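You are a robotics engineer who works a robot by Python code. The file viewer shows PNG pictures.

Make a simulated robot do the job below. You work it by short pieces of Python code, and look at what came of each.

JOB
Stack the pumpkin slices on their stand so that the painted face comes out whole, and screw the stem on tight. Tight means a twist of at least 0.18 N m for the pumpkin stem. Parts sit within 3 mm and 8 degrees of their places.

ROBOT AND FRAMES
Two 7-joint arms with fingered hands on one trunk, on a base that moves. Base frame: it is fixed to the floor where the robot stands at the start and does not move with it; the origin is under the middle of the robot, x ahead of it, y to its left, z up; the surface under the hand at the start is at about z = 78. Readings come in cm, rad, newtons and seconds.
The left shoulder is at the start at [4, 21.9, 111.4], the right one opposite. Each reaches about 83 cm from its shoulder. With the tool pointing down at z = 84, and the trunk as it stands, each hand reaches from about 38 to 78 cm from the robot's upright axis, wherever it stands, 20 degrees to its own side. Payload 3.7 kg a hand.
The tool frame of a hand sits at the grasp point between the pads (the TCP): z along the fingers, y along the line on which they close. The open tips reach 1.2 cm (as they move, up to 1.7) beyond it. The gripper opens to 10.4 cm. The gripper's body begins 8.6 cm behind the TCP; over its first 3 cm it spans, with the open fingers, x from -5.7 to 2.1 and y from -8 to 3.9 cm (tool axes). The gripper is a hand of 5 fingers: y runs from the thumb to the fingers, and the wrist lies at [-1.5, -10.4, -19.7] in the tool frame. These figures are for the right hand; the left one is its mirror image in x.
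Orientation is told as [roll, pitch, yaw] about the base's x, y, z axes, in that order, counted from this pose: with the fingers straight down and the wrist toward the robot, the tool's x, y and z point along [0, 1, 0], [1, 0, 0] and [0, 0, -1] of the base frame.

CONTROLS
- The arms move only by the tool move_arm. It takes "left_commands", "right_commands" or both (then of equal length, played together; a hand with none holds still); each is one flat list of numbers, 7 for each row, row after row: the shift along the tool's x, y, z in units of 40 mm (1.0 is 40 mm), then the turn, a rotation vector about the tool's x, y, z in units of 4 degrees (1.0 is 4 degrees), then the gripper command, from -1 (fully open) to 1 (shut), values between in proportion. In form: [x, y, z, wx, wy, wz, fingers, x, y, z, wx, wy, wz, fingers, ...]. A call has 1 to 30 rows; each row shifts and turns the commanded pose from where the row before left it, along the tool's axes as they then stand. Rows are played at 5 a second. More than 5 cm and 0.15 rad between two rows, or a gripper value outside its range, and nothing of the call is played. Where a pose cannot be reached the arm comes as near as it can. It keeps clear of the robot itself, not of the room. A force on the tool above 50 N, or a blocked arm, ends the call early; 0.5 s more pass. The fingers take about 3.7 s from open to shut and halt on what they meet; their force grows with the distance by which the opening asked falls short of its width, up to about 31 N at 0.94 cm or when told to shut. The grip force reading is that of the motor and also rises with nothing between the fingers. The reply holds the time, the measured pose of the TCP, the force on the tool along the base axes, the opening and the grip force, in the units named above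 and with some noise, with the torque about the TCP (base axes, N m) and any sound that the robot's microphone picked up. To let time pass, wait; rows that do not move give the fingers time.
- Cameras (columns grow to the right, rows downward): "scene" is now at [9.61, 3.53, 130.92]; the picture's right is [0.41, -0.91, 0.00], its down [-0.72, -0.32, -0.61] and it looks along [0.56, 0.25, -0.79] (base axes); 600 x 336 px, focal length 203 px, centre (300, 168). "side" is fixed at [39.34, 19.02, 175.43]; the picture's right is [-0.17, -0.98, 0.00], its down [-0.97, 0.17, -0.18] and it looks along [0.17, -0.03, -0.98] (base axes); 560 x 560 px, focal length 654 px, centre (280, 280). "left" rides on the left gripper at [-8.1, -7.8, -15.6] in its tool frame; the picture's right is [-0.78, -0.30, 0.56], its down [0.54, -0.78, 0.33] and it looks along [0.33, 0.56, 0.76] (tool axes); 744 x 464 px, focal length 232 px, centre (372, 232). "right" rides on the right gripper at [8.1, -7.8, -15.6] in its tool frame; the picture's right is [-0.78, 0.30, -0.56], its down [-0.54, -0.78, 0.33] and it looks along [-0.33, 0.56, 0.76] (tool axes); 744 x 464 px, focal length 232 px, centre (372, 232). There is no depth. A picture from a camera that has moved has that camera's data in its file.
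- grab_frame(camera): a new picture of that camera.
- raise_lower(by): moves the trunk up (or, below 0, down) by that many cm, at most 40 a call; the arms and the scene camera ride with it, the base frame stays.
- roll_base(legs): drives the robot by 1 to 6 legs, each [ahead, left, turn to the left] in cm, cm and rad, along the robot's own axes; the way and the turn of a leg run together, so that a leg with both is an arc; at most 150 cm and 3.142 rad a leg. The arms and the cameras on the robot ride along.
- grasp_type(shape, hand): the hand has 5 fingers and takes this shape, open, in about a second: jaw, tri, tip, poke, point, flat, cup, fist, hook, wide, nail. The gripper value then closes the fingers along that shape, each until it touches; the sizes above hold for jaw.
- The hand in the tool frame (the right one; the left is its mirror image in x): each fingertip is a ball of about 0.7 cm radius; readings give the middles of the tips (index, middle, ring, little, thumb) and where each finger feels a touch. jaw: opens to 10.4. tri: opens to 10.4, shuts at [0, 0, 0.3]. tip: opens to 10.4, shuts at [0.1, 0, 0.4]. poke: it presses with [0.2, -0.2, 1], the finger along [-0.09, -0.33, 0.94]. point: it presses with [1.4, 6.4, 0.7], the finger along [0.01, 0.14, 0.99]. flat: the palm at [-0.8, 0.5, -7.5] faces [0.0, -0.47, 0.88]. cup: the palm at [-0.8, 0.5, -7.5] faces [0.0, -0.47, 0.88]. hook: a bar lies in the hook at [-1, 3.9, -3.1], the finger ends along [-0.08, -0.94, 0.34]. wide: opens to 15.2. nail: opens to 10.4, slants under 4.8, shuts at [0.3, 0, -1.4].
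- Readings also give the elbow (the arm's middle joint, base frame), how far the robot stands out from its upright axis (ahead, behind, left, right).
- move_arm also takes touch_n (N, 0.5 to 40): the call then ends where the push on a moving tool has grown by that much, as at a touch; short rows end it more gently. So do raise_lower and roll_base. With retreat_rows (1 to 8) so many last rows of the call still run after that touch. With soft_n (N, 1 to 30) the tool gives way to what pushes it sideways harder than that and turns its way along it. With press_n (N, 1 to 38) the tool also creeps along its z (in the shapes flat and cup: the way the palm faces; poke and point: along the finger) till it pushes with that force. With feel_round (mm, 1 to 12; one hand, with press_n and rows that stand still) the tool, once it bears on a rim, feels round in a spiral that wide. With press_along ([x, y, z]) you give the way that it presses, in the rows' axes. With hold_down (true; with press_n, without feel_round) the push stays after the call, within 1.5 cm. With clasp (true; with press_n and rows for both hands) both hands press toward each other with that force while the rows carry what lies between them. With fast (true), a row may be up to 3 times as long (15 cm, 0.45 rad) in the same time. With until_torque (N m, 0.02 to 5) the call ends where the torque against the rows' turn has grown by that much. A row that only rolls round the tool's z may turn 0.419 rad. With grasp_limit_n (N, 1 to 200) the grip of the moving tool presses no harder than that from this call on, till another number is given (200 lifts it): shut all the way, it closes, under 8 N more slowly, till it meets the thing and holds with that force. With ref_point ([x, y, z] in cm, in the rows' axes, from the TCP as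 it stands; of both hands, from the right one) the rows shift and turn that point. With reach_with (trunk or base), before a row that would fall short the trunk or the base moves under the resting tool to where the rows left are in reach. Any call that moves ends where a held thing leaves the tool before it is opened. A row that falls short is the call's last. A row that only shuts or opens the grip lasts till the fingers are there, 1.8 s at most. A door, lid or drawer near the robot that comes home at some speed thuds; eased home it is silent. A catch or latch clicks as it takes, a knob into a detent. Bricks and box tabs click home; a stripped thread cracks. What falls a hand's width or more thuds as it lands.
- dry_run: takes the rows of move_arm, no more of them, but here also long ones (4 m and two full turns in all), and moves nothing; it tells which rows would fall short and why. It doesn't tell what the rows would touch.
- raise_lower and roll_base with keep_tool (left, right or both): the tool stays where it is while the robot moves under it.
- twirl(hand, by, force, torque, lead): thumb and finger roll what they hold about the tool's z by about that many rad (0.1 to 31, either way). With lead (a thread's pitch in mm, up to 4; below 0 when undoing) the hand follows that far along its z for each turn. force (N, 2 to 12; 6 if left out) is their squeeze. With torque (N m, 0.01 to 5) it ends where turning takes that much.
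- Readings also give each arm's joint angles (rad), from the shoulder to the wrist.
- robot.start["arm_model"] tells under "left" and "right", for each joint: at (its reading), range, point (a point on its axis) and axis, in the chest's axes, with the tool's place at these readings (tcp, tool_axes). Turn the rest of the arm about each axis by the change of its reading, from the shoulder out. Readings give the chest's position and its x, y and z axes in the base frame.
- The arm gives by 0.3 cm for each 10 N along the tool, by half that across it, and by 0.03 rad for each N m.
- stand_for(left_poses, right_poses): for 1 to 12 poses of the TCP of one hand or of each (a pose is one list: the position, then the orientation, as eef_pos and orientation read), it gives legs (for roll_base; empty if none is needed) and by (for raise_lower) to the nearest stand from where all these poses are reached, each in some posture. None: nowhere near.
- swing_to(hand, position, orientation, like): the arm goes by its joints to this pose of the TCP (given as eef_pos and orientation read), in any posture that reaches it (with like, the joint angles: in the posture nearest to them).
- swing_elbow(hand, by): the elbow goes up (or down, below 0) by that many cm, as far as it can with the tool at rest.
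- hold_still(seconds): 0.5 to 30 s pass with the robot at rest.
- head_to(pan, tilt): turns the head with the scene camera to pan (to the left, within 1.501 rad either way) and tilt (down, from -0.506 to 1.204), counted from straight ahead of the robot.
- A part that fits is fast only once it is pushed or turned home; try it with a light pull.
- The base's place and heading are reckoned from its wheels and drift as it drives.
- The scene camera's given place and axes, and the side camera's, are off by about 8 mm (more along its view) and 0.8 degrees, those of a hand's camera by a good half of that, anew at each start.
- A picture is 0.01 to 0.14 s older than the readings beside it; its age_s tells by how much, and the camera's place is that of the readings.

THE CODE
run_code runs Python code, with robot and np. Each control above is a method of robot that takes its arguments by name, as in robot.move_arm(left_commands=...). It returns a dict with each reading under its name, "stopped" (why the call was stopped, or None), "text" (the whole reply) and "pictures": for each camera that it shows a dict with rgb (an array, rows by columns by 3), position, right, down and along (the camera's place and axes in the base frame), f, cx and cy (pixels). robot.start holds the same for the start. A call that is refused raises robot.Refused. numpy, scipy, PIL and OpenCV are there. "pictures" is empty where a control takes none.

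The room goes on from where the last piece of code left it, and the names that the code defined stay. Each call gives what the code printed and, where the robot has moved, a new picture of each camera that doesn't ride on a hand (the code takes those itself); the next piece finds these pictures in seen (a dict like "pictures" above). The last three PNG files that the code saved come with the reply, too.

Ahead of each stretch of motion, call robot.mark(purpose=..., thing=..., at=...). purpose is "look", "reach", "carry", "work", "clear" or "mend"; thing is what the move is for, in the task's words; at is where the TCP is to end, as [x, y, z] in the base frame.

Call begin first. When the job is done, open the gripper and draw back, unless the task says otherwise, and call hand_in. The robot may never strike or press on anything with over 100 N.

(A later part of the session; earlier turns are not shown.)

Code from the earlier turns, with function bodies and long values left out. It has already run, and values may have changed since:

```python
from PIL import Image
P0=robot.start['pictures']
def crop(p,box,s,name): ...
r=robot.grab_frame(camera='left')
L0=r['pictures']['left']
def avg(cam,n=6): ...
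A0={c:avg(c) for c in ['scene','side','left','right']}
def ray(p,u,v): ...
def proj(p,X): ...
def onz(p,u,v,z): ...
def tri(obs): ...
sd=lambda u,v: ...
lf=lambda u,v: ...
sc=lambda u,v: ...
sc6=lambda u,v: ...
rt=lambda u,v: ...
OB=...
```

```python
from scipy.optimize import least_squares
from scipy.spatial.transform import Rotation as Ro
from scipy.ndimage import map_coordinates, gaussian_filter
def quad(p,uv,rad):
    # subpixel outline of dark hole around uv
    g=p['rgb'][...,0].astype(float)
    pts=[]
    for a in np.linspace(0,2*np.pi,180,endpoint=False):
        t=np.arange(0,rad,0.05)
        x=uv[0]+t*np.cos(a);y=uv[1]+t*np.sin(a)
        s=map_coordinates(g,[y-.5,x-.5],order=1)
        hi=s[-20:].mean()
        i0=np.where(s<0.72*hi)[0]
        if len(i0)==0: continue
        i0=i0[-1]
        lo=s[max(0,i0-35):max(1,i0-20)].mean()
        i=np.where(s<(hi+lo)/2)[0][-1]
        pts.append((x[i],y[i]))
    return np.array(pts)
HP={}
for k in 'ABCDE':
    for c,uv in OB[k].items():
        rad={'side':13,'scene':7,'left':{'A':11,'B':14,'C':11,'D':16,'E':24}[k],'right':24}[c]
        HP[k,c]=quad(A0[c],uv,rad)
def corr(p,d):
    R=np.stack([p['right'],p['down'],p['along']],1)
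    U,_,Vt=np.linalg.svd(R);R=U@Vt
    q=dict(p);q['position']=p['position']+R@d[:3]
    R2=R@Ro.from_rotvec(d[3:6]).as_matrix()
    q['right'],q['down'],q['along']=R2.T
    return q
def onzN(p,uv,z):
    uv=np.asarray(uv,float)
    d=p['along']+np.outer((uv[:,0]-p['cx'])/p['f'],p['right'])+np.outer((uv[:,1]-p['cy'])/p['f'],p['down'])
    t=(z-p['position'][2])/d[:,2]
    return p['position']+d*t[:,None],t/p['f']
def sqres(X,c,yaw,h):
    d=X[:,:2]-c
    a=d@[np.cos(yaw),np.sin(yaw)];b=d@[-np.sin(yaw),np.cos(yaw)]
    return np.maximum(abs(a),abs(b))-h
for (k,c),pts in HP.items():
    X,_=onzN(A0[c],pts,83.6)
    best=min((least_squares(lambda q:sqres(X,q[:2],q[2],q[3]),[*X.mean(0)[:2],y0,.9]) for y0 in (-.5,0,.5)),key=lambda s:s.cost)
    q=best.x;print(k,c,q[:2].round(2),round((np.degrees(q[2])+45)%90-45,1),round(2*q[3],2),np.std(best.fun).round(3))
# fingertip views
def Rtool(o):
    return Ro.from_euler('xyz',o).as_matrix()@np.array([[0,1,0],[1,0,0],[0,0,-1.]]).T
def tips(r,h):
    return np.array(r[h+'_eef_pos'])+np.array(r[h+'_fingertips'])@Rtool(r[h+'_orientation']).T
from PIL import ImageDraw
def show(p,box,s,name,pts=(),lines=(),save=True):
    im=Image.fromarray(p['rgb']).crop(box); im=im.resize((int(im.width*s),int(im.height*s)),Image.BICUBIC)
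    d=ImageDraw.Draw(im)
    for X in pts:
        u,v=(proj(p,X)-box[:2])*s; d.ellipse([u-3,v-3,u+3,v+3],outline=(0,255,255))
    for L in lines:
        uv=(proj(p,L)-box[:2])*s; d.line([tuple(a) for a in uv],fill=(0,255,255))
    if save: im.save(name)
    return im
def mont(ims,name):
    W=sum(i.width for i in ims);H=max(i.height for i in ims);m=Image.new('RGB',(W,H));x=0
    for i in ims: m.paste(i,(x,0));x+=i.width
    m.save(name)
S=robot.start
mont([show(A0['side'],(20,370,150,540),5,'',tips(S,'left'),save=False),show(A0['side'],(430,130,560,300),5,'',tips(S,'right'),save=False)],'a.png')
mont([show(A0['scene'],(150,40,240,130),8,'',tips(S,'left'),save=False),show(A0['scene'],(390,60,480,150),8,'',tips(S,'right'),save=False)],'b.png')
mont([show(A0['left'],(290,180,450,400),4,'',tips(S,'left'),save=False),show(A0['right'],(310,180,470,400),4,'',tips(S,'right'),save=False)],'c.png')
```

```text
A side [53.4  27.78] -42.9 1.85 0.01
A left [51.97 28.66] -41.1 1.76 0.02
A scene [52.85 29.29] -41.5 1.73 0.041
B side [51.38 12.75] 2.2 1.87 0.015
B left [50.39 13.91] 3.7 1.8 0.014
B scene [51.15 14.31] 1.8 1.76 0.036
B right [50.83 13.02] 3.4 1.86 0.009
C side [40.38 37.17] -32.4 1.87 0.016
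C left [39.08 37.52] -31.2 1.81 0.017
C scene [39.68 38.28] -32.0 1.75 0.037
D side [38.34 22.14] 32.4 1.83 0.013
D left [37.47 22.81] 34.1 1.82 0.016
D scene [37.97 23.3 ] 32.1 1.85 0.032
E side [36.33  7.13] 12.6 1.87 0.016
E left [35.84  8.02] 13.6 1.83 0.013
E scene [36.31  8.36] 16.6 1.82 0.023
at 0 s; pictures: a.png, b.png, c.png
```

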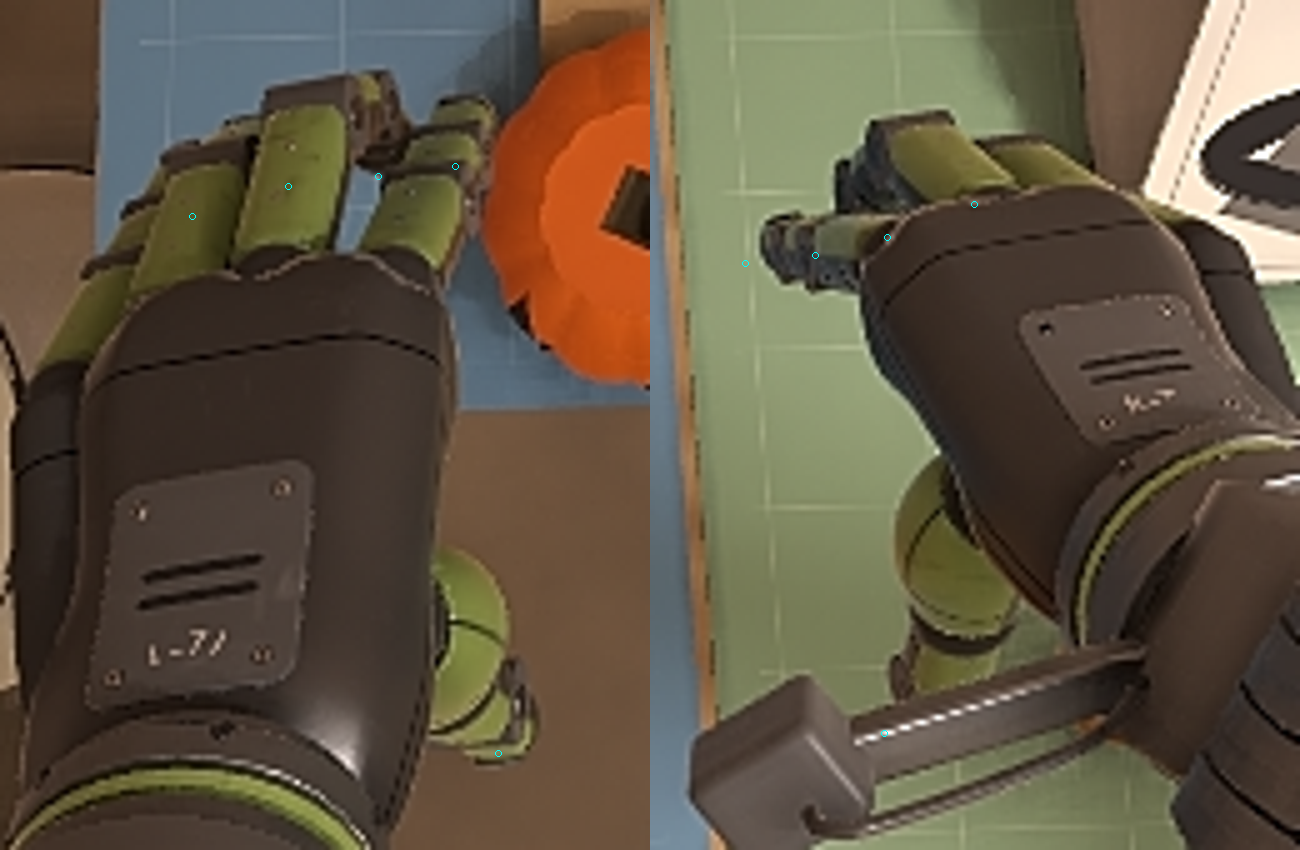

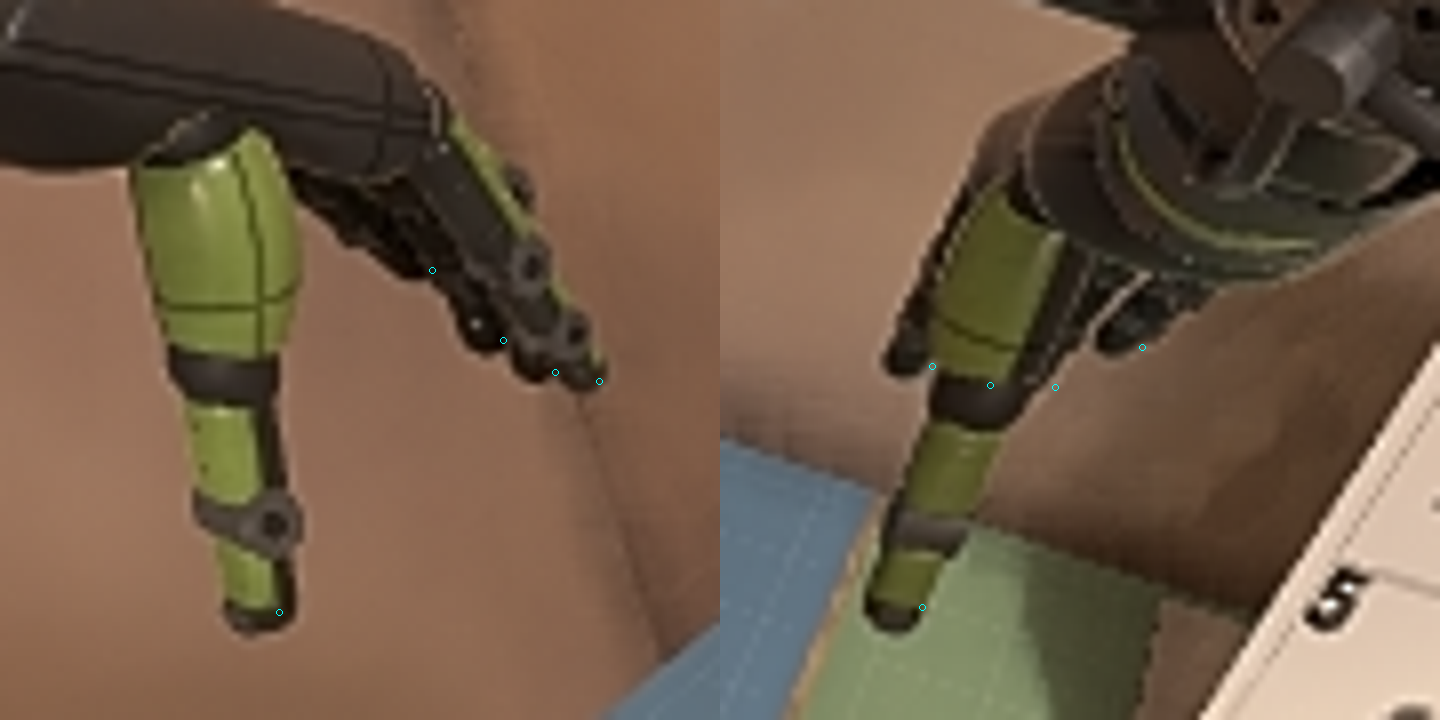

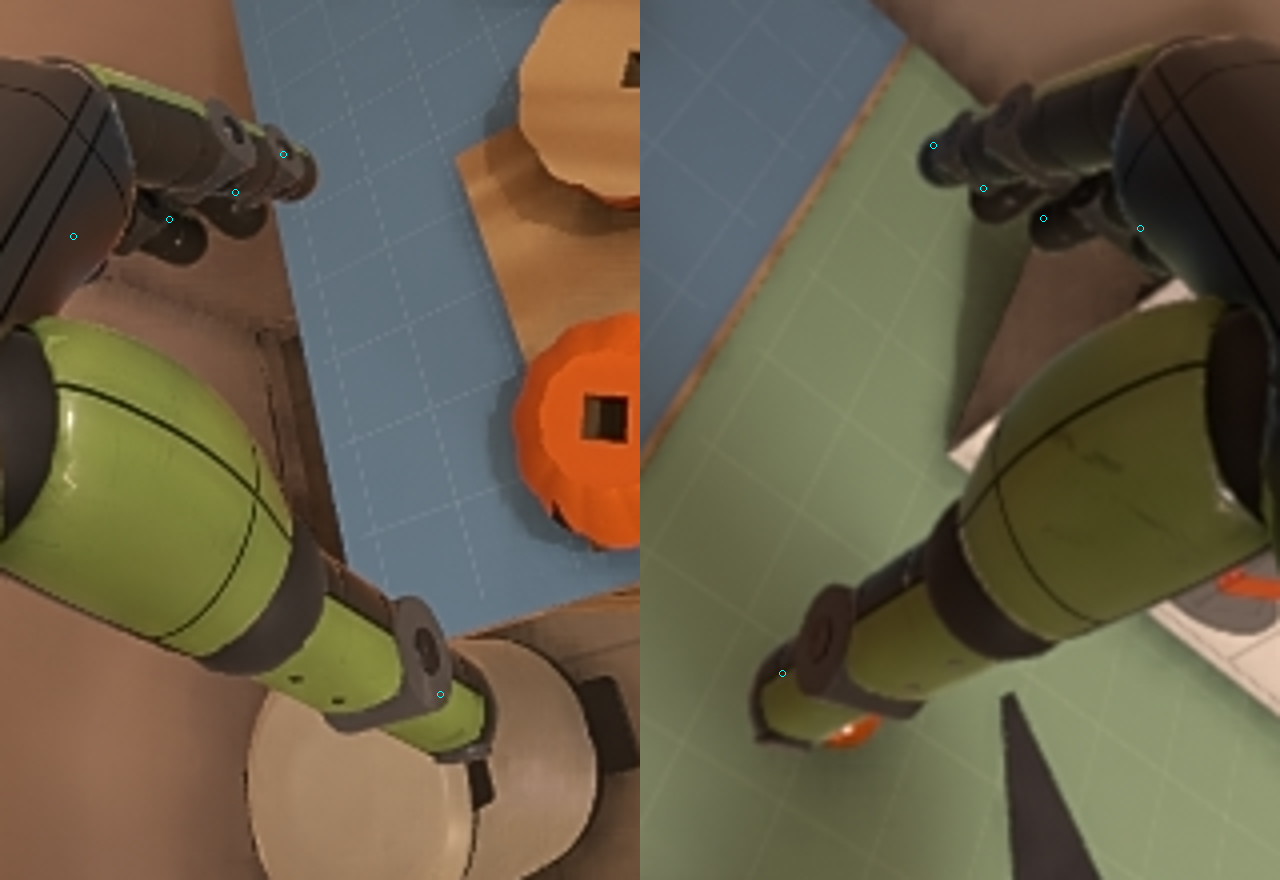

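```python
def holefit(p,pts,z):
    X,_=onzN(p,pts,z)
    best=min((least_squares(lambda q:sqres(X,q[:2],q[2],q[3]),[*X.mean(0)[:2],y0,.9],loss='soft_l1',f_scale=.03) for y0 in (-.5,0,.5)),key=lambda s:s.cost)
    q=best.x; return q[:2],(np.degrees(q[2])+45)%90-45,2*q[3],np.std(best.fun)
for (k,c),pts in HP.items():
    cxy,*_=holefit(A0[c],pts,83.6); OB[k][c]=tuple(proj(A0[c],[*cxy,83.6]))
OB['stud']=dict(side=(140+560/9,130+322/9),right=(60+594/7,183/7),left=lf(246,108),scene=(270+681/16,80+160/16))
OB['postbase']=dict(side=(140+692/9,130+607/9),right=(60+704/7,797/7))
OB['postbaseL']=dict(side=(140+585/9,130+611/9),right=(60+617/7,725/7))
OB['postsh']=dict(side=(140+638/9,130+422/9),right=(60+624/7,368/7))
OB['postshL']=dict(side=(140+514/9,130+428/9),right=(60+510/7,280/7))
OB['tFL']=dict(side=(49.5,78.5),left=(688/2,308/2),scene=sc6(572,64))
OB['tNL']=dict(left=lf(128,1062),scene=sc6(14,522)); del OB['tNL']
NT=np.array([[0.6,5.9,0.3],[-1.1,5.9,0.4],[-2.8,6,0],[-4.3,5.7,-1.9],[0,-6,0.2]])
def ntips(r,h): return np.array(r[h+'_eef_pos'])+(NT*([-1,1,1] if h=='left' else 1))@Rtool(r[h+'_orientation']).T
TL,TR=ntips(S,'left'),ntips(S,'right')
KN=[('left',TL[0],(290+295/4,180+175/4),1.5),('left',TL[1],(290+243/4,180+213/4),1.5),('left',TL[2],(290+184/4,180+240/4),1.5),('left',TL[4],(290+455/4,180+715/4),3),
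('right',TR[0],(310+302/4,180+163/4),1.5),('right',TR[1],(310+354/4,180+200/4),1.5),('right',TR[2],(310+413/4,180+228/4),1.5),('right',TR[4],(310+148/4,180+700/4),3),
('scene',TL[0],(150+583/8,40+372/8),.8),('scene',TL[1],(150+535/8,40+362/8),.8),('scene',TL[2],(150+485/8,40+335/8),.8),('scene',TL[4],(150+258/8,40+605/8),.8),
('scene',TR[0],(390+186/8,60+358/8),.8),('scene',TR[3],(390+395/8,60+335/8),.8),('scene',TR[4],(390+173/8,60+605/8),.8),
('side',TL[4],(20+505/5,370+735/5),2),('side',TR[0],(430+137/5,130+248/5),2)]
cams=['side','scene','left','right'];names=list(OB)
X0=np.array([tri([(A0[c],*uv) for c,uv in OB[k].items()])[0] for k in names])
def res(x):
    C={c:corr(A0[c],x[6*i:6*i+6]) for i,c in enumerate(cams)}
    X=dict(zip(names,x[24:].reshape(-1,3)));r=[]
    for i,c in enumerate(cams):
        s=1 if i<2 else .55
        r+=list(x[6*i:6*i+3]/(np.array([.5,.5,.9])*s))+list(x[6*i+3:6*i+6]/(.009*s))
    for k in names:
        for c,uv in OB[k].items(): r+=list((proj(C[c],X[k])-uv)/(.15 if k in 'ABCDE' else .5))
    for c,P,uv,s in KN: r+=list((proj(C[c],P)-uv)/s)
    r.append((X['bFR'][2]-X['bFL'][2])/.05)
    return np.array(r)
sol=least_squares(res,np.r_[np.zeros(24),X0.ravel()],loss='soft_l1')
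print(sol.cost);print(sol.x[:24].reshape(4,6).round(4))
LM=dict(zip(names,sol.x[24:].reshape(-1,3)))
for k in LM:print(k,LM[k].round(2))
DC={c:sol.x[6*i:6*i+6] for i,c in enumerate(cams)}
C0={c:corr(A0[c],DC[c]) for c in cams}
for (k,c),pts in HP.items():
    h=holefit(C0[c],pts,LM[k][2]);print(k,c,h[0].round(2),np.round(h[1:],2))
```

```text
11.163755974275485
[[-3.587e-01  8.480e-02  6.949e-01 -5.700e-03 -3.700e-03 -1.450e-02]
 [ 8.730e-02  7.580e-02 -2.595e-01 -4.800e-03  8.700e-03  3.800e-03]
 [-1.159e-01 -2.557e-01 -3.863e-01  8.900e-03 -5.800e-03  5.100e-03]
 [-2.085e-01 -3.411e-01 -7.650e-02  1.000e-03 -2.400e-03  1.000e-04]]
A [52.78 28.47 83.49]
B [50.99 13.51 83.55]
C [39.71 37.62 83.39]
D [37.91 22.64 83.47]
E [36.13  7.7  83.53]
bFR [53.58  1.58 78.7 ]
bFL [58.06 39.38 78.7 ]
stud [70.49 24.97 91.4 ]
stem [77.19 38.13 81.53]
postbase [69.58 24.25 79.73]
postbaseL [69.76 26.01 79.89]
postsh [69.51 24.14 89.44]
postshL [69.78 26.02 89.22]
tFL [93.89 47.8  77.75]
A side [52.78 28.46] [-4.208e+01  1.840e+00  1.000e-02]
A left [52.78 28.49] [-4.147e+01  1.800e+00  2.000e-02]
A scene [52.78 28.47] [-4.267e+01  1.730e+00  4.000e-02]
B side [50.98 13.51] [3.02 1.86 0.02]
B left [50.99 13.51] [3.38 1.84 0.01]
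B scene [50.99 13.51] [1.15 1.76 0.04]
B right [50.98 13.51] [3.45 1.86 0.01]
C side [39.71 37.63] [-3.158e+01  1.860e+00  2.000e-02]
C left [39.7  37.62] [-3.147e+01  1.850e+00  2.000e-02]
C scene [39.73 37.62] [-32.78   1.75   0.04]
D side [37.91 22.64] [3.323e+01 1.820e+00 1.000e-02]
D left [37.91 22.64] [3.365e+01 1.850e+00 2.000e-02]
D scene [37.9  22.64] [3.147e+01 1.850e+00 3.000e-02]
E side [36.13  7.7 ] [13.4   1.85  0.02]
E left [36.13  7.7 ] [1.304e+01 1.860e+00 1.000e-02]
E scene [36.13  7.7 ] [16.53  1.82  0.02]
at 0 s; pictures: none, as the robot has not moved
```

```python
def samp(p,X):
    uv=proj(p,X);return np.stack([map_coordinates(p['rgb'][...,i].astype(float),[uv[...,1]-.5,uv[...,0]-.5],order=3) for i in range(3)],-1).clip(0,255)
def rect(p,c,z,half=8,n=400):
    g=np.linspace(half,-half,n);Xg,Yg=np.meshgrid(g,g,indexing='ij')
    return Image.fromarray(samp(p,np.stack([c[0]+Xg,c[1]+Yg,np.full_like(Xg,z)],-1)).astype(np.uint8))
def grid(rows,name):
    W=max(sum(i.width for i in r) for r in rows);H=sum(max(i.height for i in r) for r in rows);m=Image.new('RGB',(W,H));y=0
    for r in rows:
        x=0
        for i in r:m.paste(i,(x,y));x+=i.width
        y+=max(i.height for i in r)
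    m.save(name)
grid([[rect(C0[c],LM[k],83.5,8,320) for k in 'EADBC'] for c in ['side','left','scene']],'a.png')
# radial profiles in side view
ims=[]
for k in 'EADBC':
    a=np.radians(np.arange(0,360,.5));r=np.arange(7.5,2,-.025)
    Rr,Aa=np.meshgrid(r,a,indexing='ij')
    im=Image.fromarray(samp(C0['side'],np.stack([LM[k][0]+Rr*np.cos(Aa),LM[k][1]+Rr*np.sin(Aa),np.full_like(Rr,83.5)],-1)).astype(np.uint8)).resize((1440,220))
    d=ImageDraw.Draw(im)
    for rr in (3,4,5,5.5,6,6.5):
        y=(7.5-rr)/.025; 
        for x in range(0,1440,60): d.line([x,y,x+6,y],fill=(0,255,255))
        d.text((8,y-10),str(rr))
    for aa in range(0,360,30): d.text((aa*4,0),str(aa))
    ims.append([im])
grid(ims,'b.png')
```

```text
at 0 s; pictures: a.png, b.png
```

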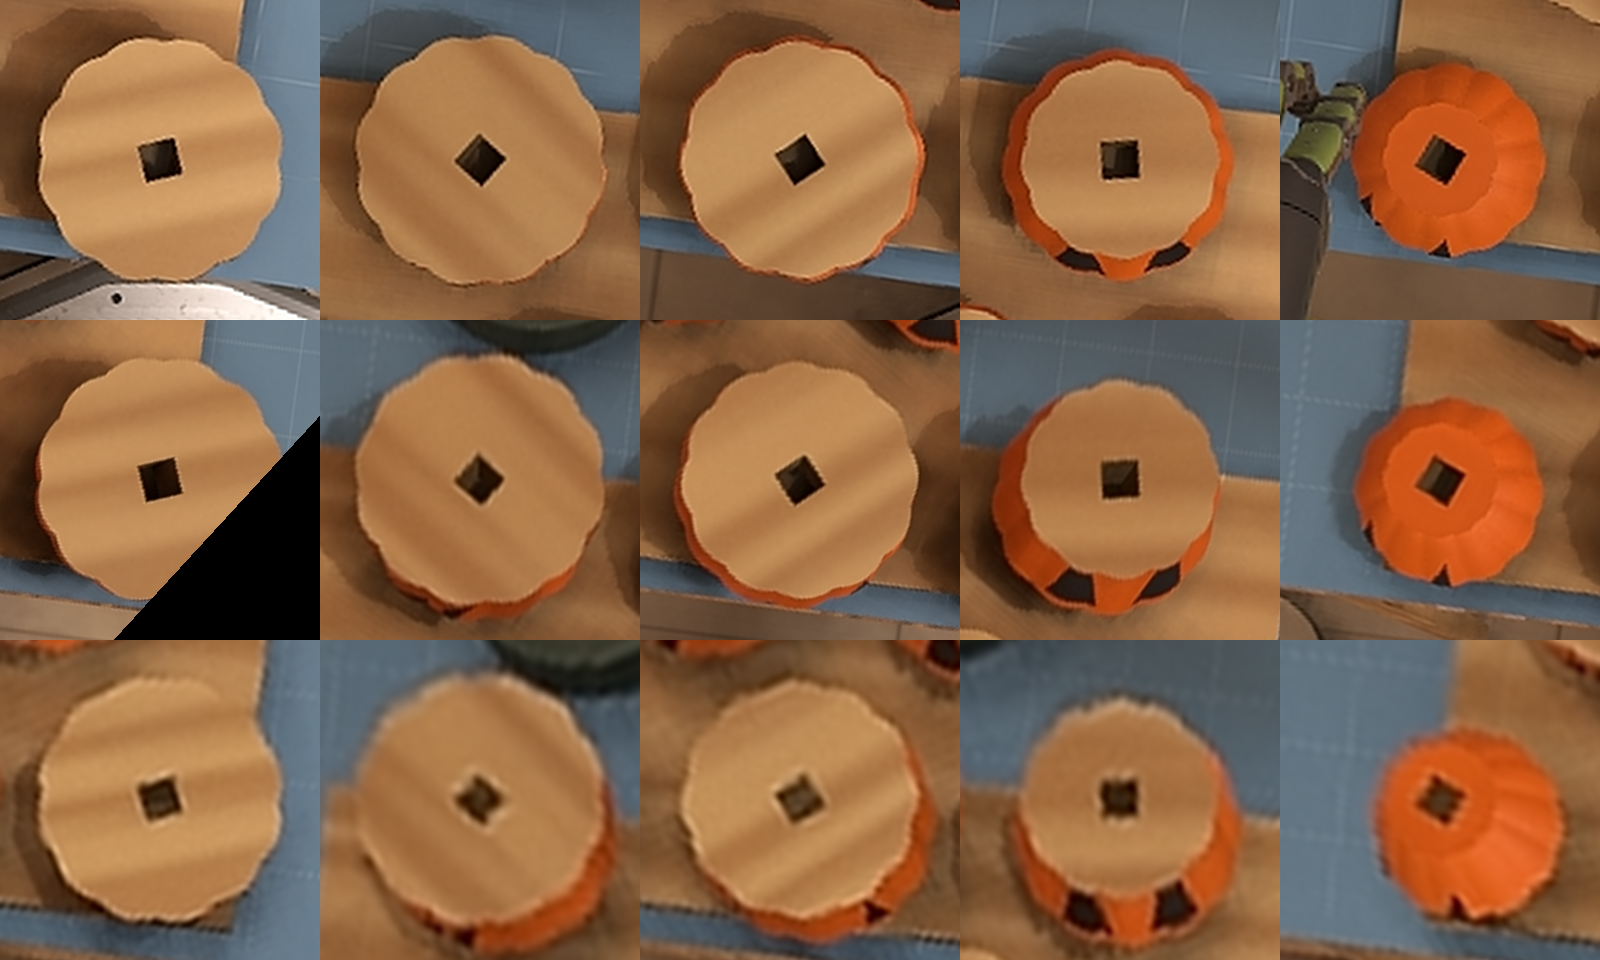

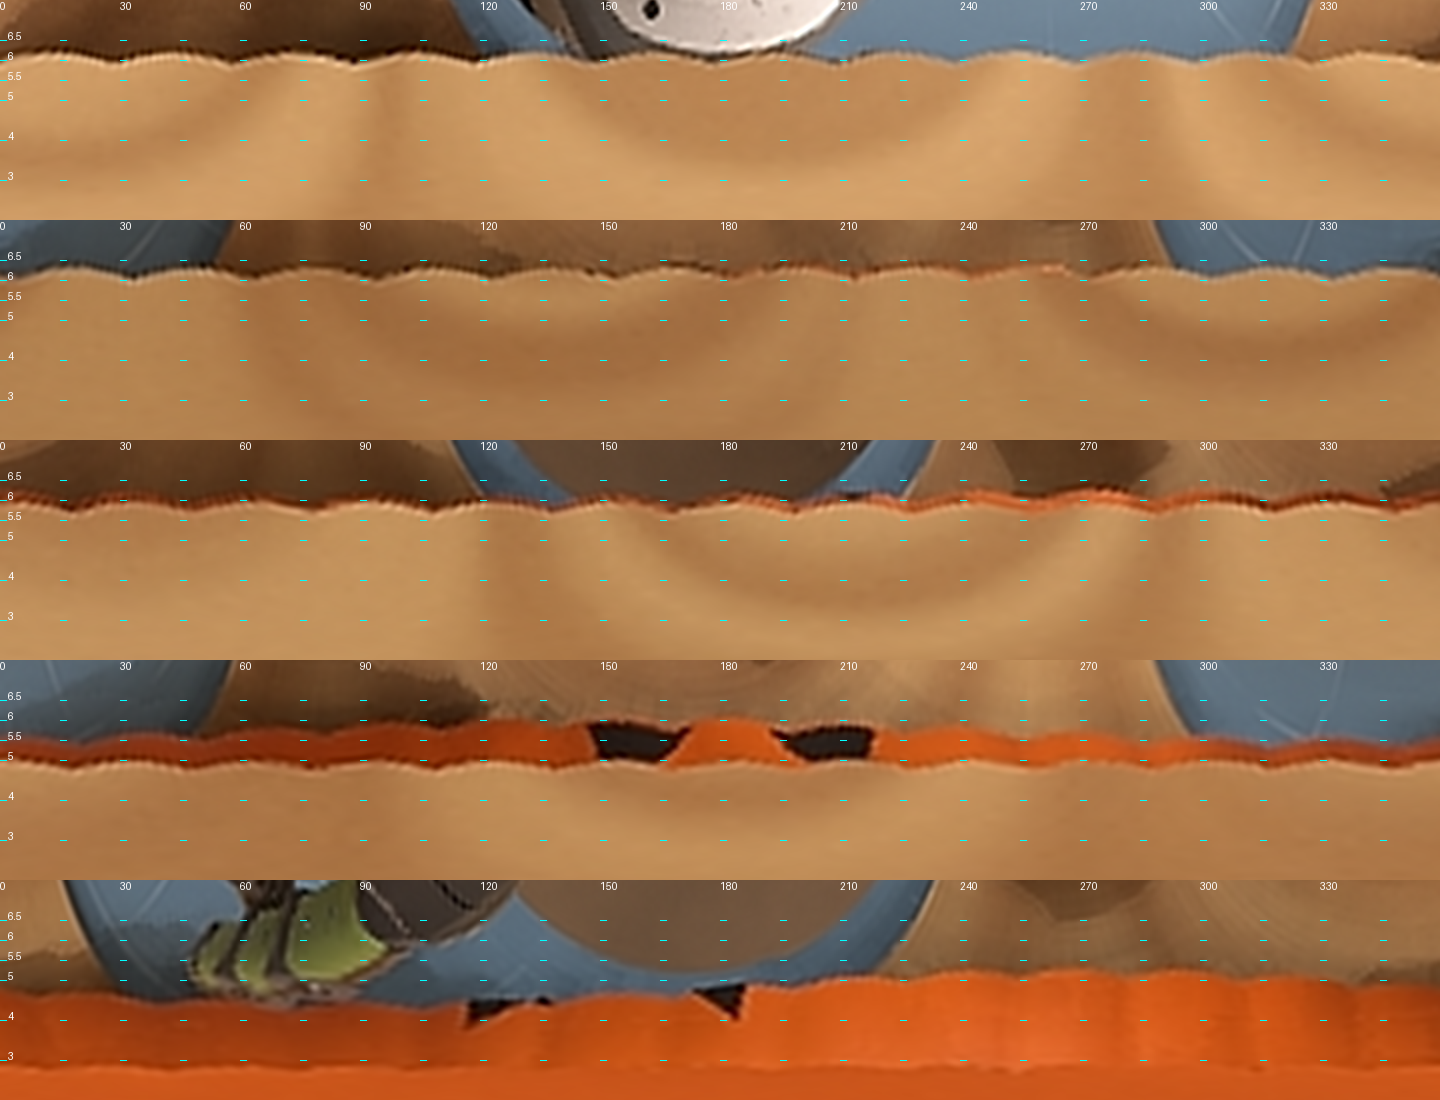

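```python
def edgepts(p,P1,P2,n=20,w=1.6,lo=.15,hi=.85):
    a,b=proj(p,np.array([P1,P2]));t=(b-a)/np.linalg.norm(b-a);nn=np.array([-t[1],t[0]]);out=[]
    im=p['rgb'].astype(float);s=np.arange(-w,w+.01,.05)
    for f in np.linspace(lo,hi,n):
        c=a+(b-a)*f;xy=c+np.outer(s,nn)
        x0,y0=int(c[0])-10,int(c[1])-10
        if x0<0 or y0<0: continue
        sub=im[y0:y0+21,x0:x0+21]
        v=np.stack([map_coordinates(sub[...,i],[xy[:,1]-.5-y0,xy[:,0]-.5-x0],order=3) for i in range(3)],-1)
        g=np.linalg.norm(np.gradient(v,axis=0),axis=1);i=g.argmax()
        if 0<i<len(s)-1: out.append(xy[i])
    return np.array(out)
def sq(c,yaw,w,z):
    return np.array([[c[0]+w/2**.5*np.cos(yaw+np.pi/4+i*np.pi/2),c[1]+w/2**.5*np.sin(yaw+np.pi/4+i*np.pi/2),z] for i in range(5)])
def postm(q):
    return sq(q[:2],q[2],q[3],q[4]),sq(q[:2],q[2],q[3],q[5])
# corners: 0 far-left,1 near-left,2 near-right,3 far-right
ED={'side':[((0,1),(1,1)),((0,2),(1,2)),((0,3),(1,3)),((0,1),(0,2)),((1,1),(1,2)),((1,0),(1,1))],
'right':[((0,1),(1,1)),((0,2),(1,2)),((0,3),(1,3)),((0,1),(0,2)),((0,2),(0,3)),((1,1),(1,2)),((1,2),(1,3))],
'left':[((0,1),(1,1)),((0,2),(1,2)),((0,1),(0,2))],'scene':[((0,1),(1,1)),((0,3),(1,3))]}
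def linres(p,P1,P2,pts):
    a,b=proj(p,np.array([P1,P2]));t=(b-a)/np.linalg.norm(b-a);return (pts-a)@np.array([-t[1],t[0]])
q=np.array([70.52,25,np.radians(-7),1.78,79.8,89.3])
for it in range(3):
    m=postm(q);E_=[(c,e,edgepts(C0[c],m[e[0][0]][e[0][1]],m[e[1][0]][e[1][1]],n=20 if e[0][1]==e[1][1] else 8)) for c in ED for e in ED[c]]
    def f(q):
        m=postm(q);return np.concatenate([linres(C0[c],m[e[0][0]][e[0][1]],m[e[1][0]][e[1][1]],pts) for c,e,pts in E_ if len(pts)])
    s=least_squares(f,q,loss='soft_l1',f_scale=.3);q=s.x;print(q.round(2),np.degrees(q[2]),np.std(s.fun))
QP=q.copy()
def lob(c,R,z,yaw,dep=.045):
    a=np.radians(np.arange(0,361,2.));r=R*(1-dep*(1-abs(np.cos(6*(a-np.radians(yaw))))))
    return np.stack([c[0]+r*np.cos(a),c[1]+r*np.sin(a),np.full_like(a,z)],-1)
YAW=dict(E=13.2,A=-41.9,D=33.4,B=3.3,C=-31.5)
RT=dict(E=6.2,A=6.3,D=5.95,B=5.0,C=2.85);RB=dict(E=5.5,A=6.2,D=6.3,B=5.95,C=5.0)
L=[lob(LM[k],RB[k],81.5,YAW[k]) for k in 'ADBC']+[lob(q[:2],7.05,q[4],0,0),lob(q[:2],7.05,78,0,0)]
show(C0['scene'],(210,90,370,230),8,'a.png',lines=L)
show(C0['left'],(380,90,640,330),5,'b.png',lines=L)
poses=[[36.1,7.7,82.3,0,0,0],[52.8,28.5,82.3,0,0,-.3],[37.9,22.6,82.3,0,0,.3],[39.7,37.6,82,0,0,0],[70.5,25,81,0,0,0],[70.5,25,96,0,0,0]]
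print(robot.stand_for(left_poses=poses)['text'])
print(robot.stand_for(left_poses=poses+[[77.2,38.1,80.5,0,0,.2]])['text'])
print(robot.stand_for(left_poses=poses[-1:]+[[77.2,38.1,80.5,0,0,.2]])['text'])
```

```text
[70.56 25.   -0.13  1.83 79.91 89.36] -7.636320512767525 0.2380696441528535
[70.56 25.01 -0.13  1.83 79.91 89.36] -7.616304778986456 0.2638499355217936
[70.56 25.   -0.13  1.83 79.91 89.36] -7.617508647527835 0.2648001234954612
legs: [[7.5, 7.5, 0.0], [0.0, 0.0, -0.262]]
by: 10.0
legs: [[7.5, 7.5, 0.0], [0.0, 0.0, -0.262]]
by: 10.0
legs: [[15.0, 15.0, 0.0]]
by: 0.0
at 0 s; pictures: scene, side, a.png, b.png
```

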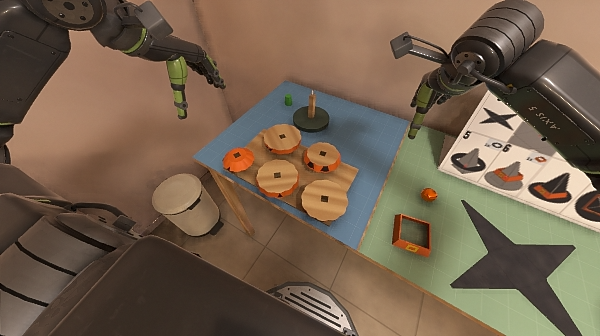

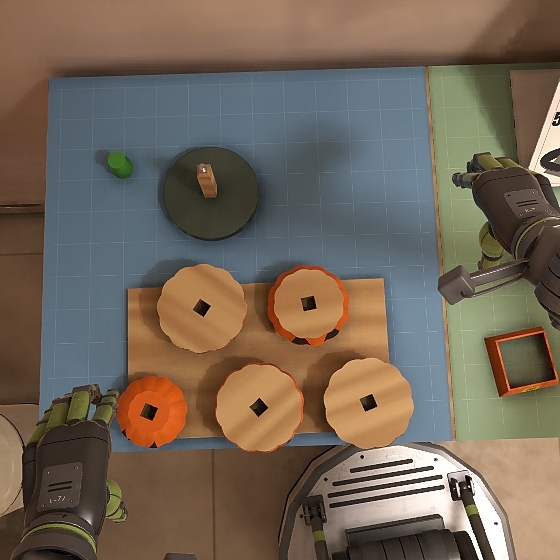

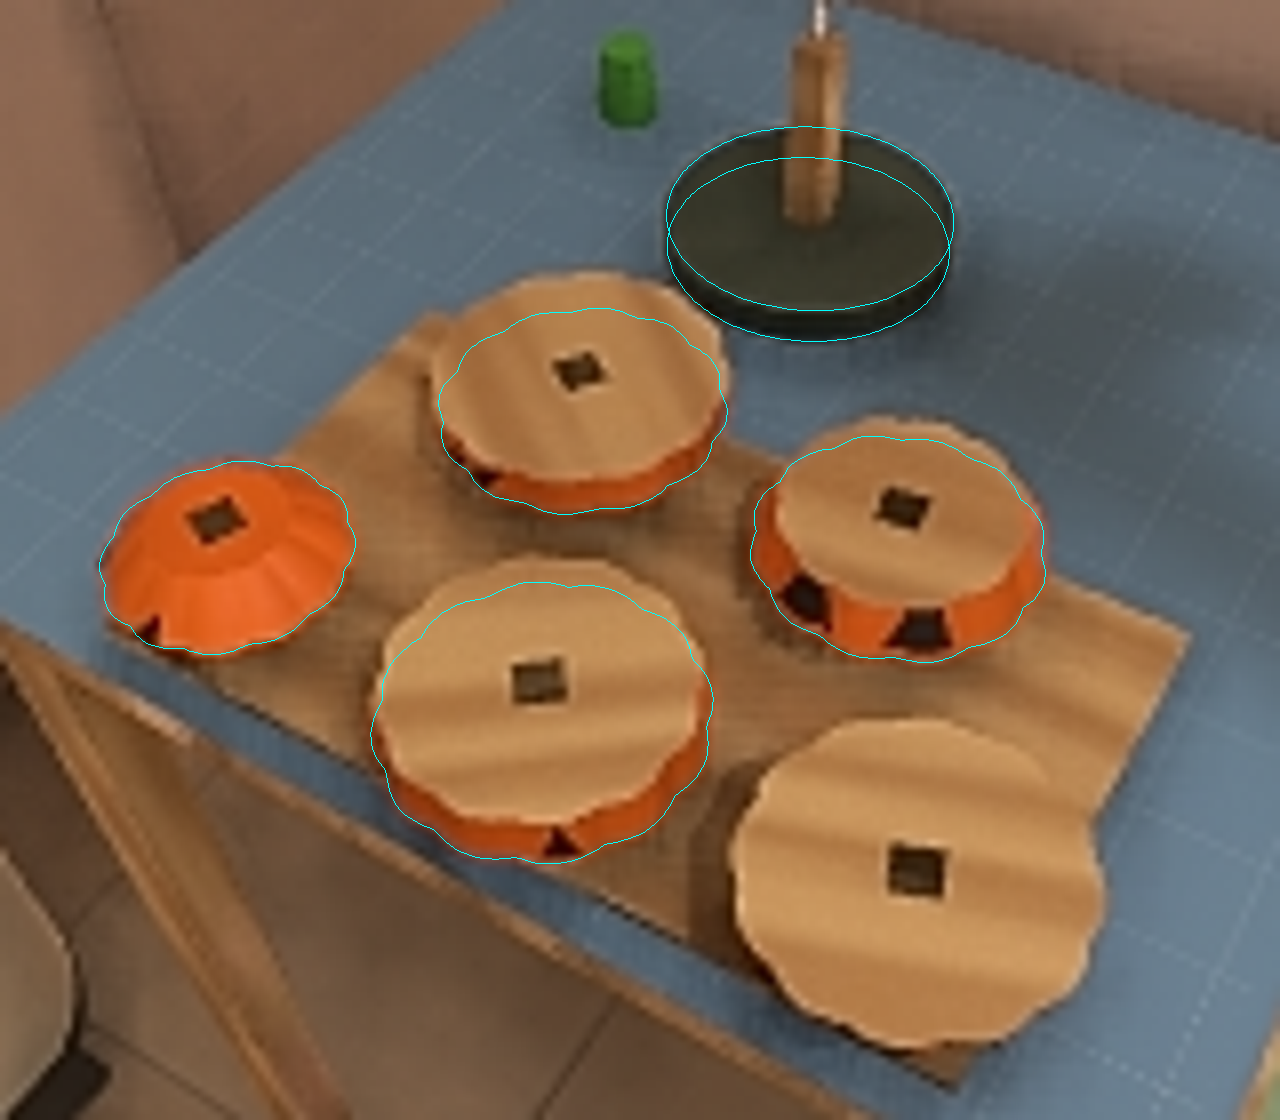

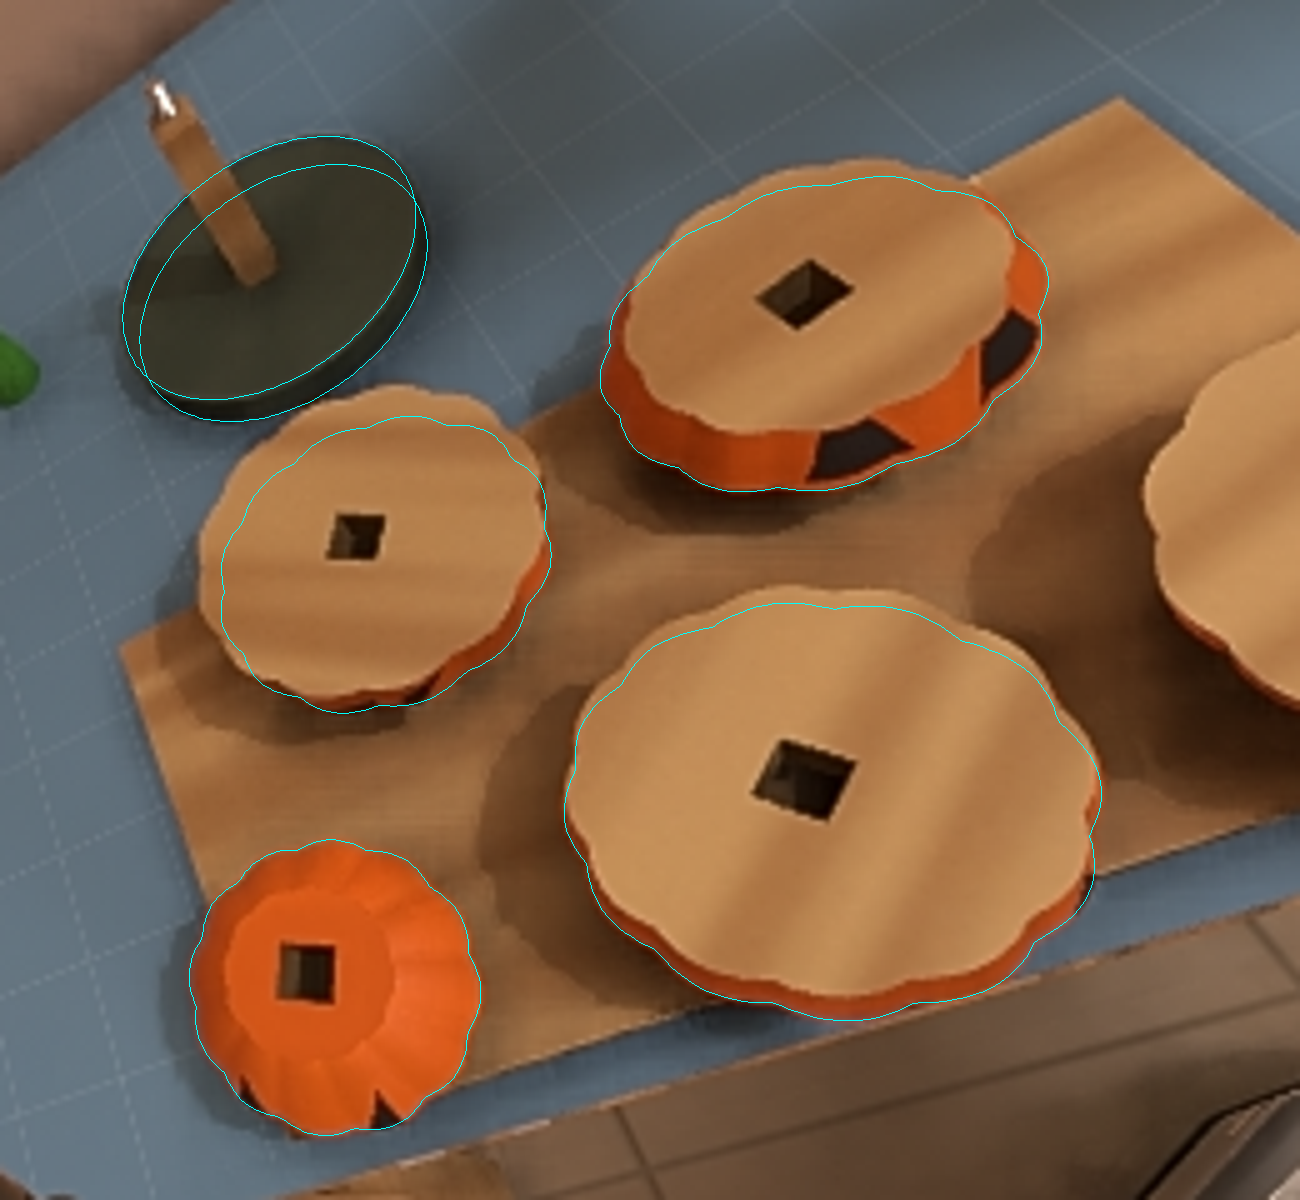

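```python
from scipy.interpolate import PchipInterpolator
def Ryaw(deg): return Rtool([0,0,np.radians(deg)])
def pose(r,h='left'): return np.array(r[h+'_eef_pos'],float),Rtool(r[h+'_orientation'])
def torows(p0,R0,seq):
    out=[];p,R=p0,R0
    for p1,R1,g in seq:
        out+=list(R.T@(np.asarray(p1)-p)/4)+list(np.degrees(Ro.from_matrix(R.T@R1).as_rotvec())/4)+[g]
        p,R=np.asarray(p1,float),R1
    return [float(v) for v in out]
def dry(wps,h='left',r=None):
    r=r or cur
    return robot.dry_run(**{h+'_commands':torows(*pose(r,h),[(np.array(w[:3],float),Ryaw(w[3]),-1) for w in wps])})['text']
cur=robot.start
for k,y in [('E',0),('E',-20),('E',20),('A',-30),('A',-42),('D',20),('D',33),('B',0),('B',-12),('C',-20),('C',-31)]:
    c=LM[k];yy=y-YAW[k]-7.3
    print(k,y,dry([[c[0],c[1],92,y],[c[0],c[1],81.5,y],[c[0],c[1],88,y],[70.5,25,93,yy],[70.5,25,80,yy]]))
print('R',dry([[36,7.7,92,28],[36,7.7,81.5,28],[36,7.7,88,28],[70.5,25,93,8],[70.5,25,80,8]],'right'))
print('stem',dry([[77.2,38.1,90,15],[77.2,38.1,80.5,15]]))
```

```text
E 0 left hand would fall short: row 1, 2, 3, 4, 5 (row 1: joint 4 at its end (1 is at the shoulder); short by 15.2 cm and 0.0 rad; another posture of the arm reaches the last pose; with reach_with the robot looks for a place from which the rows are in reach)
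left fingertips at the last pose, as now bent (base frame): [[75.7, 22.3, 79.9], [76.4, 23.8, 79.8], [77.1, 25.4, 80.2], [77.4, 26.9, 82.1], [65.0, 27.0, 80.0]]
E -20 left hand would fall short: row 5 (row 5: the arm is stretched; short by 1.1 cm and 0.0 rad; the last pose is in reach with the trunk moved by -5.0 cm; with reach_with the robot looks for a place from which the rows are in reach)
left fingertips at the last pose, as now bent (base frame): [[74.5, 20.7, 79.9], [75.7, 21.9, 79.8], [76.9, 23.1, 80.2], [77.6, 24.4, 82.1], [66.0, 28.7, 80.0]]
E 20 every row is in reach
left fingertips at the last pose, as now bent (base frame): [[76.3, 24.2, 79.9], [76.4, 25.9, 79.8], [76.5, 27.6, 80.2], [76.3, 29.1, 82.1], [64.6, 24.9, 80.0]]
A -30 every row is in reach
left fingertips at the last pose, as now bent (base frame): [[76.3, 24.8, 79.9], [76.3, 26.5, 79.8], [76.3, 28.2, 80.2], [75.8, 29.6, 82.1], [64.6, 24.4, 80.0]]
A -42 every row is in reach
left fingertips at the last pose, as now bent (base frame): [[76.2, 23.5, 79.9], [76.5, 25.2, 79.8], [76.8, 26.9, 80.2], [76.7, 28.4, 82.1], [64.7, 25.7, 80.0]]
D 20 every row is in reach
left fingertips at the last pose, as now bent (base frame): [[75.7, 22.3, 79.9], [76.4, 23.8, 79.8], [77.1, 25.4, 80.2], [77.4, 26.9, 82.1], [65.0, 27.0, 80.0]]
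D 33 every row is in reach
left fingertips at the last pose, as now bent (base frame): [[76.2, 23.5, 79.9], [76.5, 25.2, 79.8], [76.8, 26.9, 80.2], [76.7, 28.4, 82.1], [64.7, 25.7, 80.0]]
B 0 every row is in reach
left fingertips at the last pose, as now bent (base frame): [[76.1, 23.2, 79.9], [76.5, 24.9, 79.8], [76.9, 26.5, 80.2], [76.9, 28.1, 82.1], [64.7, 26.0, 80.0]]
B -12 every row is in reach
left fingertips at the last pose, as now bent (base frame): [[75.6, 22.1, 79.9], [76.4, 23.6, 79.8], [77.1, 25.2, 80.2], [77.4, 26.7, 82.1], [65.1, 27.2, 80.0]]
C -20 every row is in reach
left fingertips at the last pose, as now bent (base frame): [[76.3, 24.7, 79.9], [76.3, 26.4, 79.8], [76.3, 28.1, 80.2], [75.9, 29.6, 82.1], [64.6, 24.5, 80.0]]
C -31 every row is in reach
left fingertips at the last pose, as now bent (base frame): [[76.2, 23.6, 79.9], [76.5, 25.3, 79.8], [76.8, 27.0, 80.2], [76.7, 28.5, 82.1], [64.7, 25.6, 80.0]]
R right hand would fall short: row 4, 5 (row 4: joint 2 at its end (1 is at the shoulder); short by 11.5 cm and 0.105 rad; no clear posture reaches the last pose from here; it does with the base 14.1 cm ahead and 14.1 to the left; with reach_with the robot looks for a place from which the rows are in reach)
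right fingertips at the last pose, as now bent (base frame): [[76.1, 26.2, 79.8], [76.4, 24.6, 79.7], [76.6, 22.9, 80.1], [76.6, 21.4, 82.0], [64.6, 24.0, 79.8]]
stem left hand would fall short: row 1, 2 (row 1: the arm is stretched; short by 3.7 cm and 0.017 rad; no clear posture reaches the last pose from here; it does with the base 10.0 cm ahead and 0.0 to the left; with reach_with the robot looks for a place from which the rows are in reach)
left fingertips at the last pose, as now bent (base frame): [[83.0, 38.9, 80.4], [82.6, 40.6, 80.3], [82.3, 42.2, 80.7], [81.6, 43.6, 82.6], [71.5, 36.5, 80.5]]
at 0 s; pictures: scene, side
```

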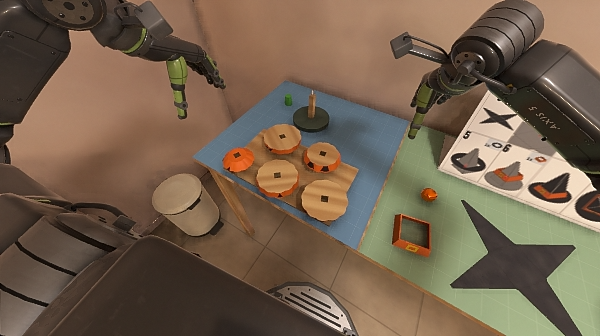

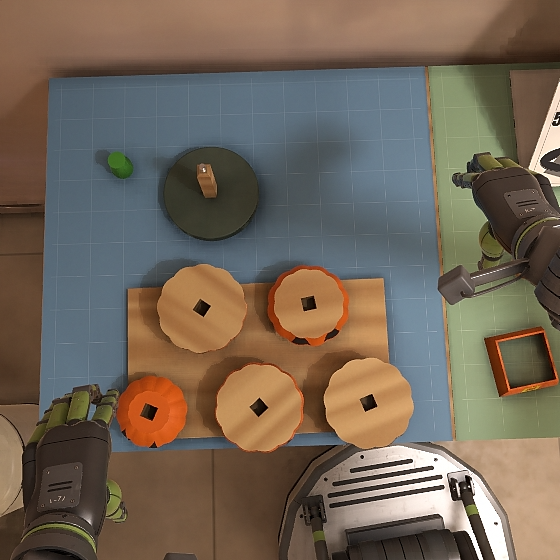

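```python
from scipy.interpolate import CubicSpline
def plan(p0,R0,wps,R1,g0,g1=None,step=3.0,rstep=6.,rspan=(0,1),blend=3.,nmin=2,gspan=(0,1)):
    # polyline with rounded corners, eased at both ends
    P=[np.array(p0,float)]+[np.array(w,float) for w in wps];pts=[P[0]]
    for i in range(1,len(P)-1):
        a,b=P[i-1]-P[i],P[i+1]-P[i];la,lb=np.linalg.norm(a),np.linalg.norm(b)
        bl=blend[i-1] if np.ndim(blend) else blend
        A_=P[i]+a/la*min(bl,la*(.5 if i>1 else 1));B_=P[i]+b/lb*min(bl,lb*(.5 if i<len(P)-2 else 1))
        pts+=[(1-t)**2*A_+2*t*(1-t)*P[i]+t*t*B_ for t in np.linspace(0,1,15)]
    pts.append(P[-1]);pts=np.array(pts)
    s=np.r_[0,np.cumsum(np.linalg.norm(np.diff(pts,axis=0),axis=1)+1e-9)]
    rv=Ro.from_matrix(R0.T@R1).as_rotvec();ang=np.degrees(np.linalg.norm(rv))
    n=int(max(nmin,np.ceil(s[-1]/step)+2,np.ceil(ang/rstep/(rspan[1]-rspan[0]))+2))
    w=np.minimum(1,np.minimum(np.arange(1,n+1),np.arange(n,0,-1))/3);u=np.cumsum(w)/w.sum()
    g1=g0 if g1 is None else g1
    seq=[]
    for t in u:
        f=np.clip((t-rspan[0])/(rspan[1]-rspan[0]),0,1);fg=np.clip((t-gspan[0])/(gspan[1]-gspan[0]),0,1)
        seq.append((np.array([np.interp(t*s[-1],s,pts[:,i]) for i in range(3)]),R0@Ro.from_rotvec(rv*f).as_matrix(),float(np.clip(g0+(g1-g0)*fg,-1,1))))
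    return seq
LOG=[]
def rep(r,h='left'):
    global cur
    cur=r;LOG.append(r)
    skip=('right_' if h=='left' else 'left_','trunk','stands','chest axes','head')
    print('\n'.join(l for l in r['text'].split('\n') if not l.startswith(skip)));print('--')
def go(wps,yaw,g0,g1=None,h='left',dryrun=False,mv={},tail=0,**kw):
    p0,R0=pose(cur,h);R1=Ryaw(yaw) if np.ndim(yaw)==0 else yaw
    seq=plan(p0,R0,wps,R1,g0,g1,**kw);seq+= [seq[-1]]*tail
    rows=torows(p0,R0,seq)
    if dryrun: return len(seq),robot.dry_run(**{h+'_commands':rows})['text']
    r=robot.move_arm(**{h+'_commands':rows},**mv);rep(r,h);return r
t=go([[44,22,97],[36.1,7.5,88]],-1.8,-1,dryrun=True,blend=14);print(t)
t2=dry([[42,22,97,-1],[36.1,7.5,88,-1.8],[36.1,7.5,81.5,-1.8],[36.1,7.5,88,-1.8],[70.5,25,93,-22.3],[70.5,25,80,-22.3]]);print(t2)
if 'every row' in t[1] and 'every row' in t2:
    robot.mark(purpose='reach',thing='bottom pumpkin slice',at=[36.1,7.5,82])
    rep(robot.grasp_type(shape='wide',hand='left'))
    r=go([[44,22,97],[36.1,7.5,88]],-1.8,-1,blend=14)
    print(r['pictures'].keys())
    V1=avg('left',4);show(V1,(0,0,744,464),2,'a.png')
```

```text
(15, 'every row is in reach\nleft fingertips at the last pose, as now bent (base frame): [[41.9, 6.6, 87.8], [42.0, 8.3, 87.7], [42.2, 10.0, 88.1], [41.9, 11.5, 90.0], [30.2, 7.6, 87.9]]')
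every row is in reach
left fingertips at the last pose, as now bent (base frame): [[75.7, 22.1, 79.9], [76.4, 23.7, 79.8], [77.1, 25.2, 80.2], [77.4, 26.7, 82.1], [65.1, 27.1, 80.0]]
t: 0.9
left_eef_pos: [35.85, 37.25, 105.87]
left_orientation: [-0.003, 0.002, 0.0]
left_contact_force: [-0.1, 0.1, -0.4]
left_torque: [0.0, -0.03, -0.02]
left_finger_gap: 14.89
left_grasp_force: 0.1
left_shape: wide
left_fingertips: [[-0.57, 8.01, -1.25], [1.08, 8.23, -1.15], [2.77, 7.88, -1.36], [4.51, 7.51, -3.41], [0.03, -8.29, -1.3]]
left_joint angles: [0.108, 1.477, 0.534, 2.225, 1.504, -1.614, 0.604]
left_elbow: [5.94, 53.39, 109.35]
robot x, y, heading: [0.03, 0.16, -0.001]
chest position: [0.15, 0.2, 111.4]
--
t: 5.9
left_eef_pos: [36.1, 7.21, 88.01]
left_orientation: [0.003, 0.0, -0.034]
left_contact_force: [0.5, -0.4, -0.5]
left_torque: [0.0, 0.01, 0.04]
left_finger_gap: 15.16
left_grasp_force: 0.1
left_shape: wide
left_fingertips: [[-0.67, 8.22, -1.46], [1.11, 8.3, -1.3], [2.79, 8.38, -1.66], [4.59, 7.6, -3.61], [0.05, -8.45, -1.51]]
left_joint angles: [0.963, 0.506, -1.152, 2.421, 0.552, -1.998, 1.384]
left_elbow: [28.09, 35.76, 95.83]
left joints allow a turn about the tool's z of: [4.538, -1.222]
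robot x, y, heading: [0.03, 0.16, -0.001]
chest position: [0.11, 0.05, 111.4]
--
dict_keys([])
at 6 s; pictures: scene, side, a.png
```

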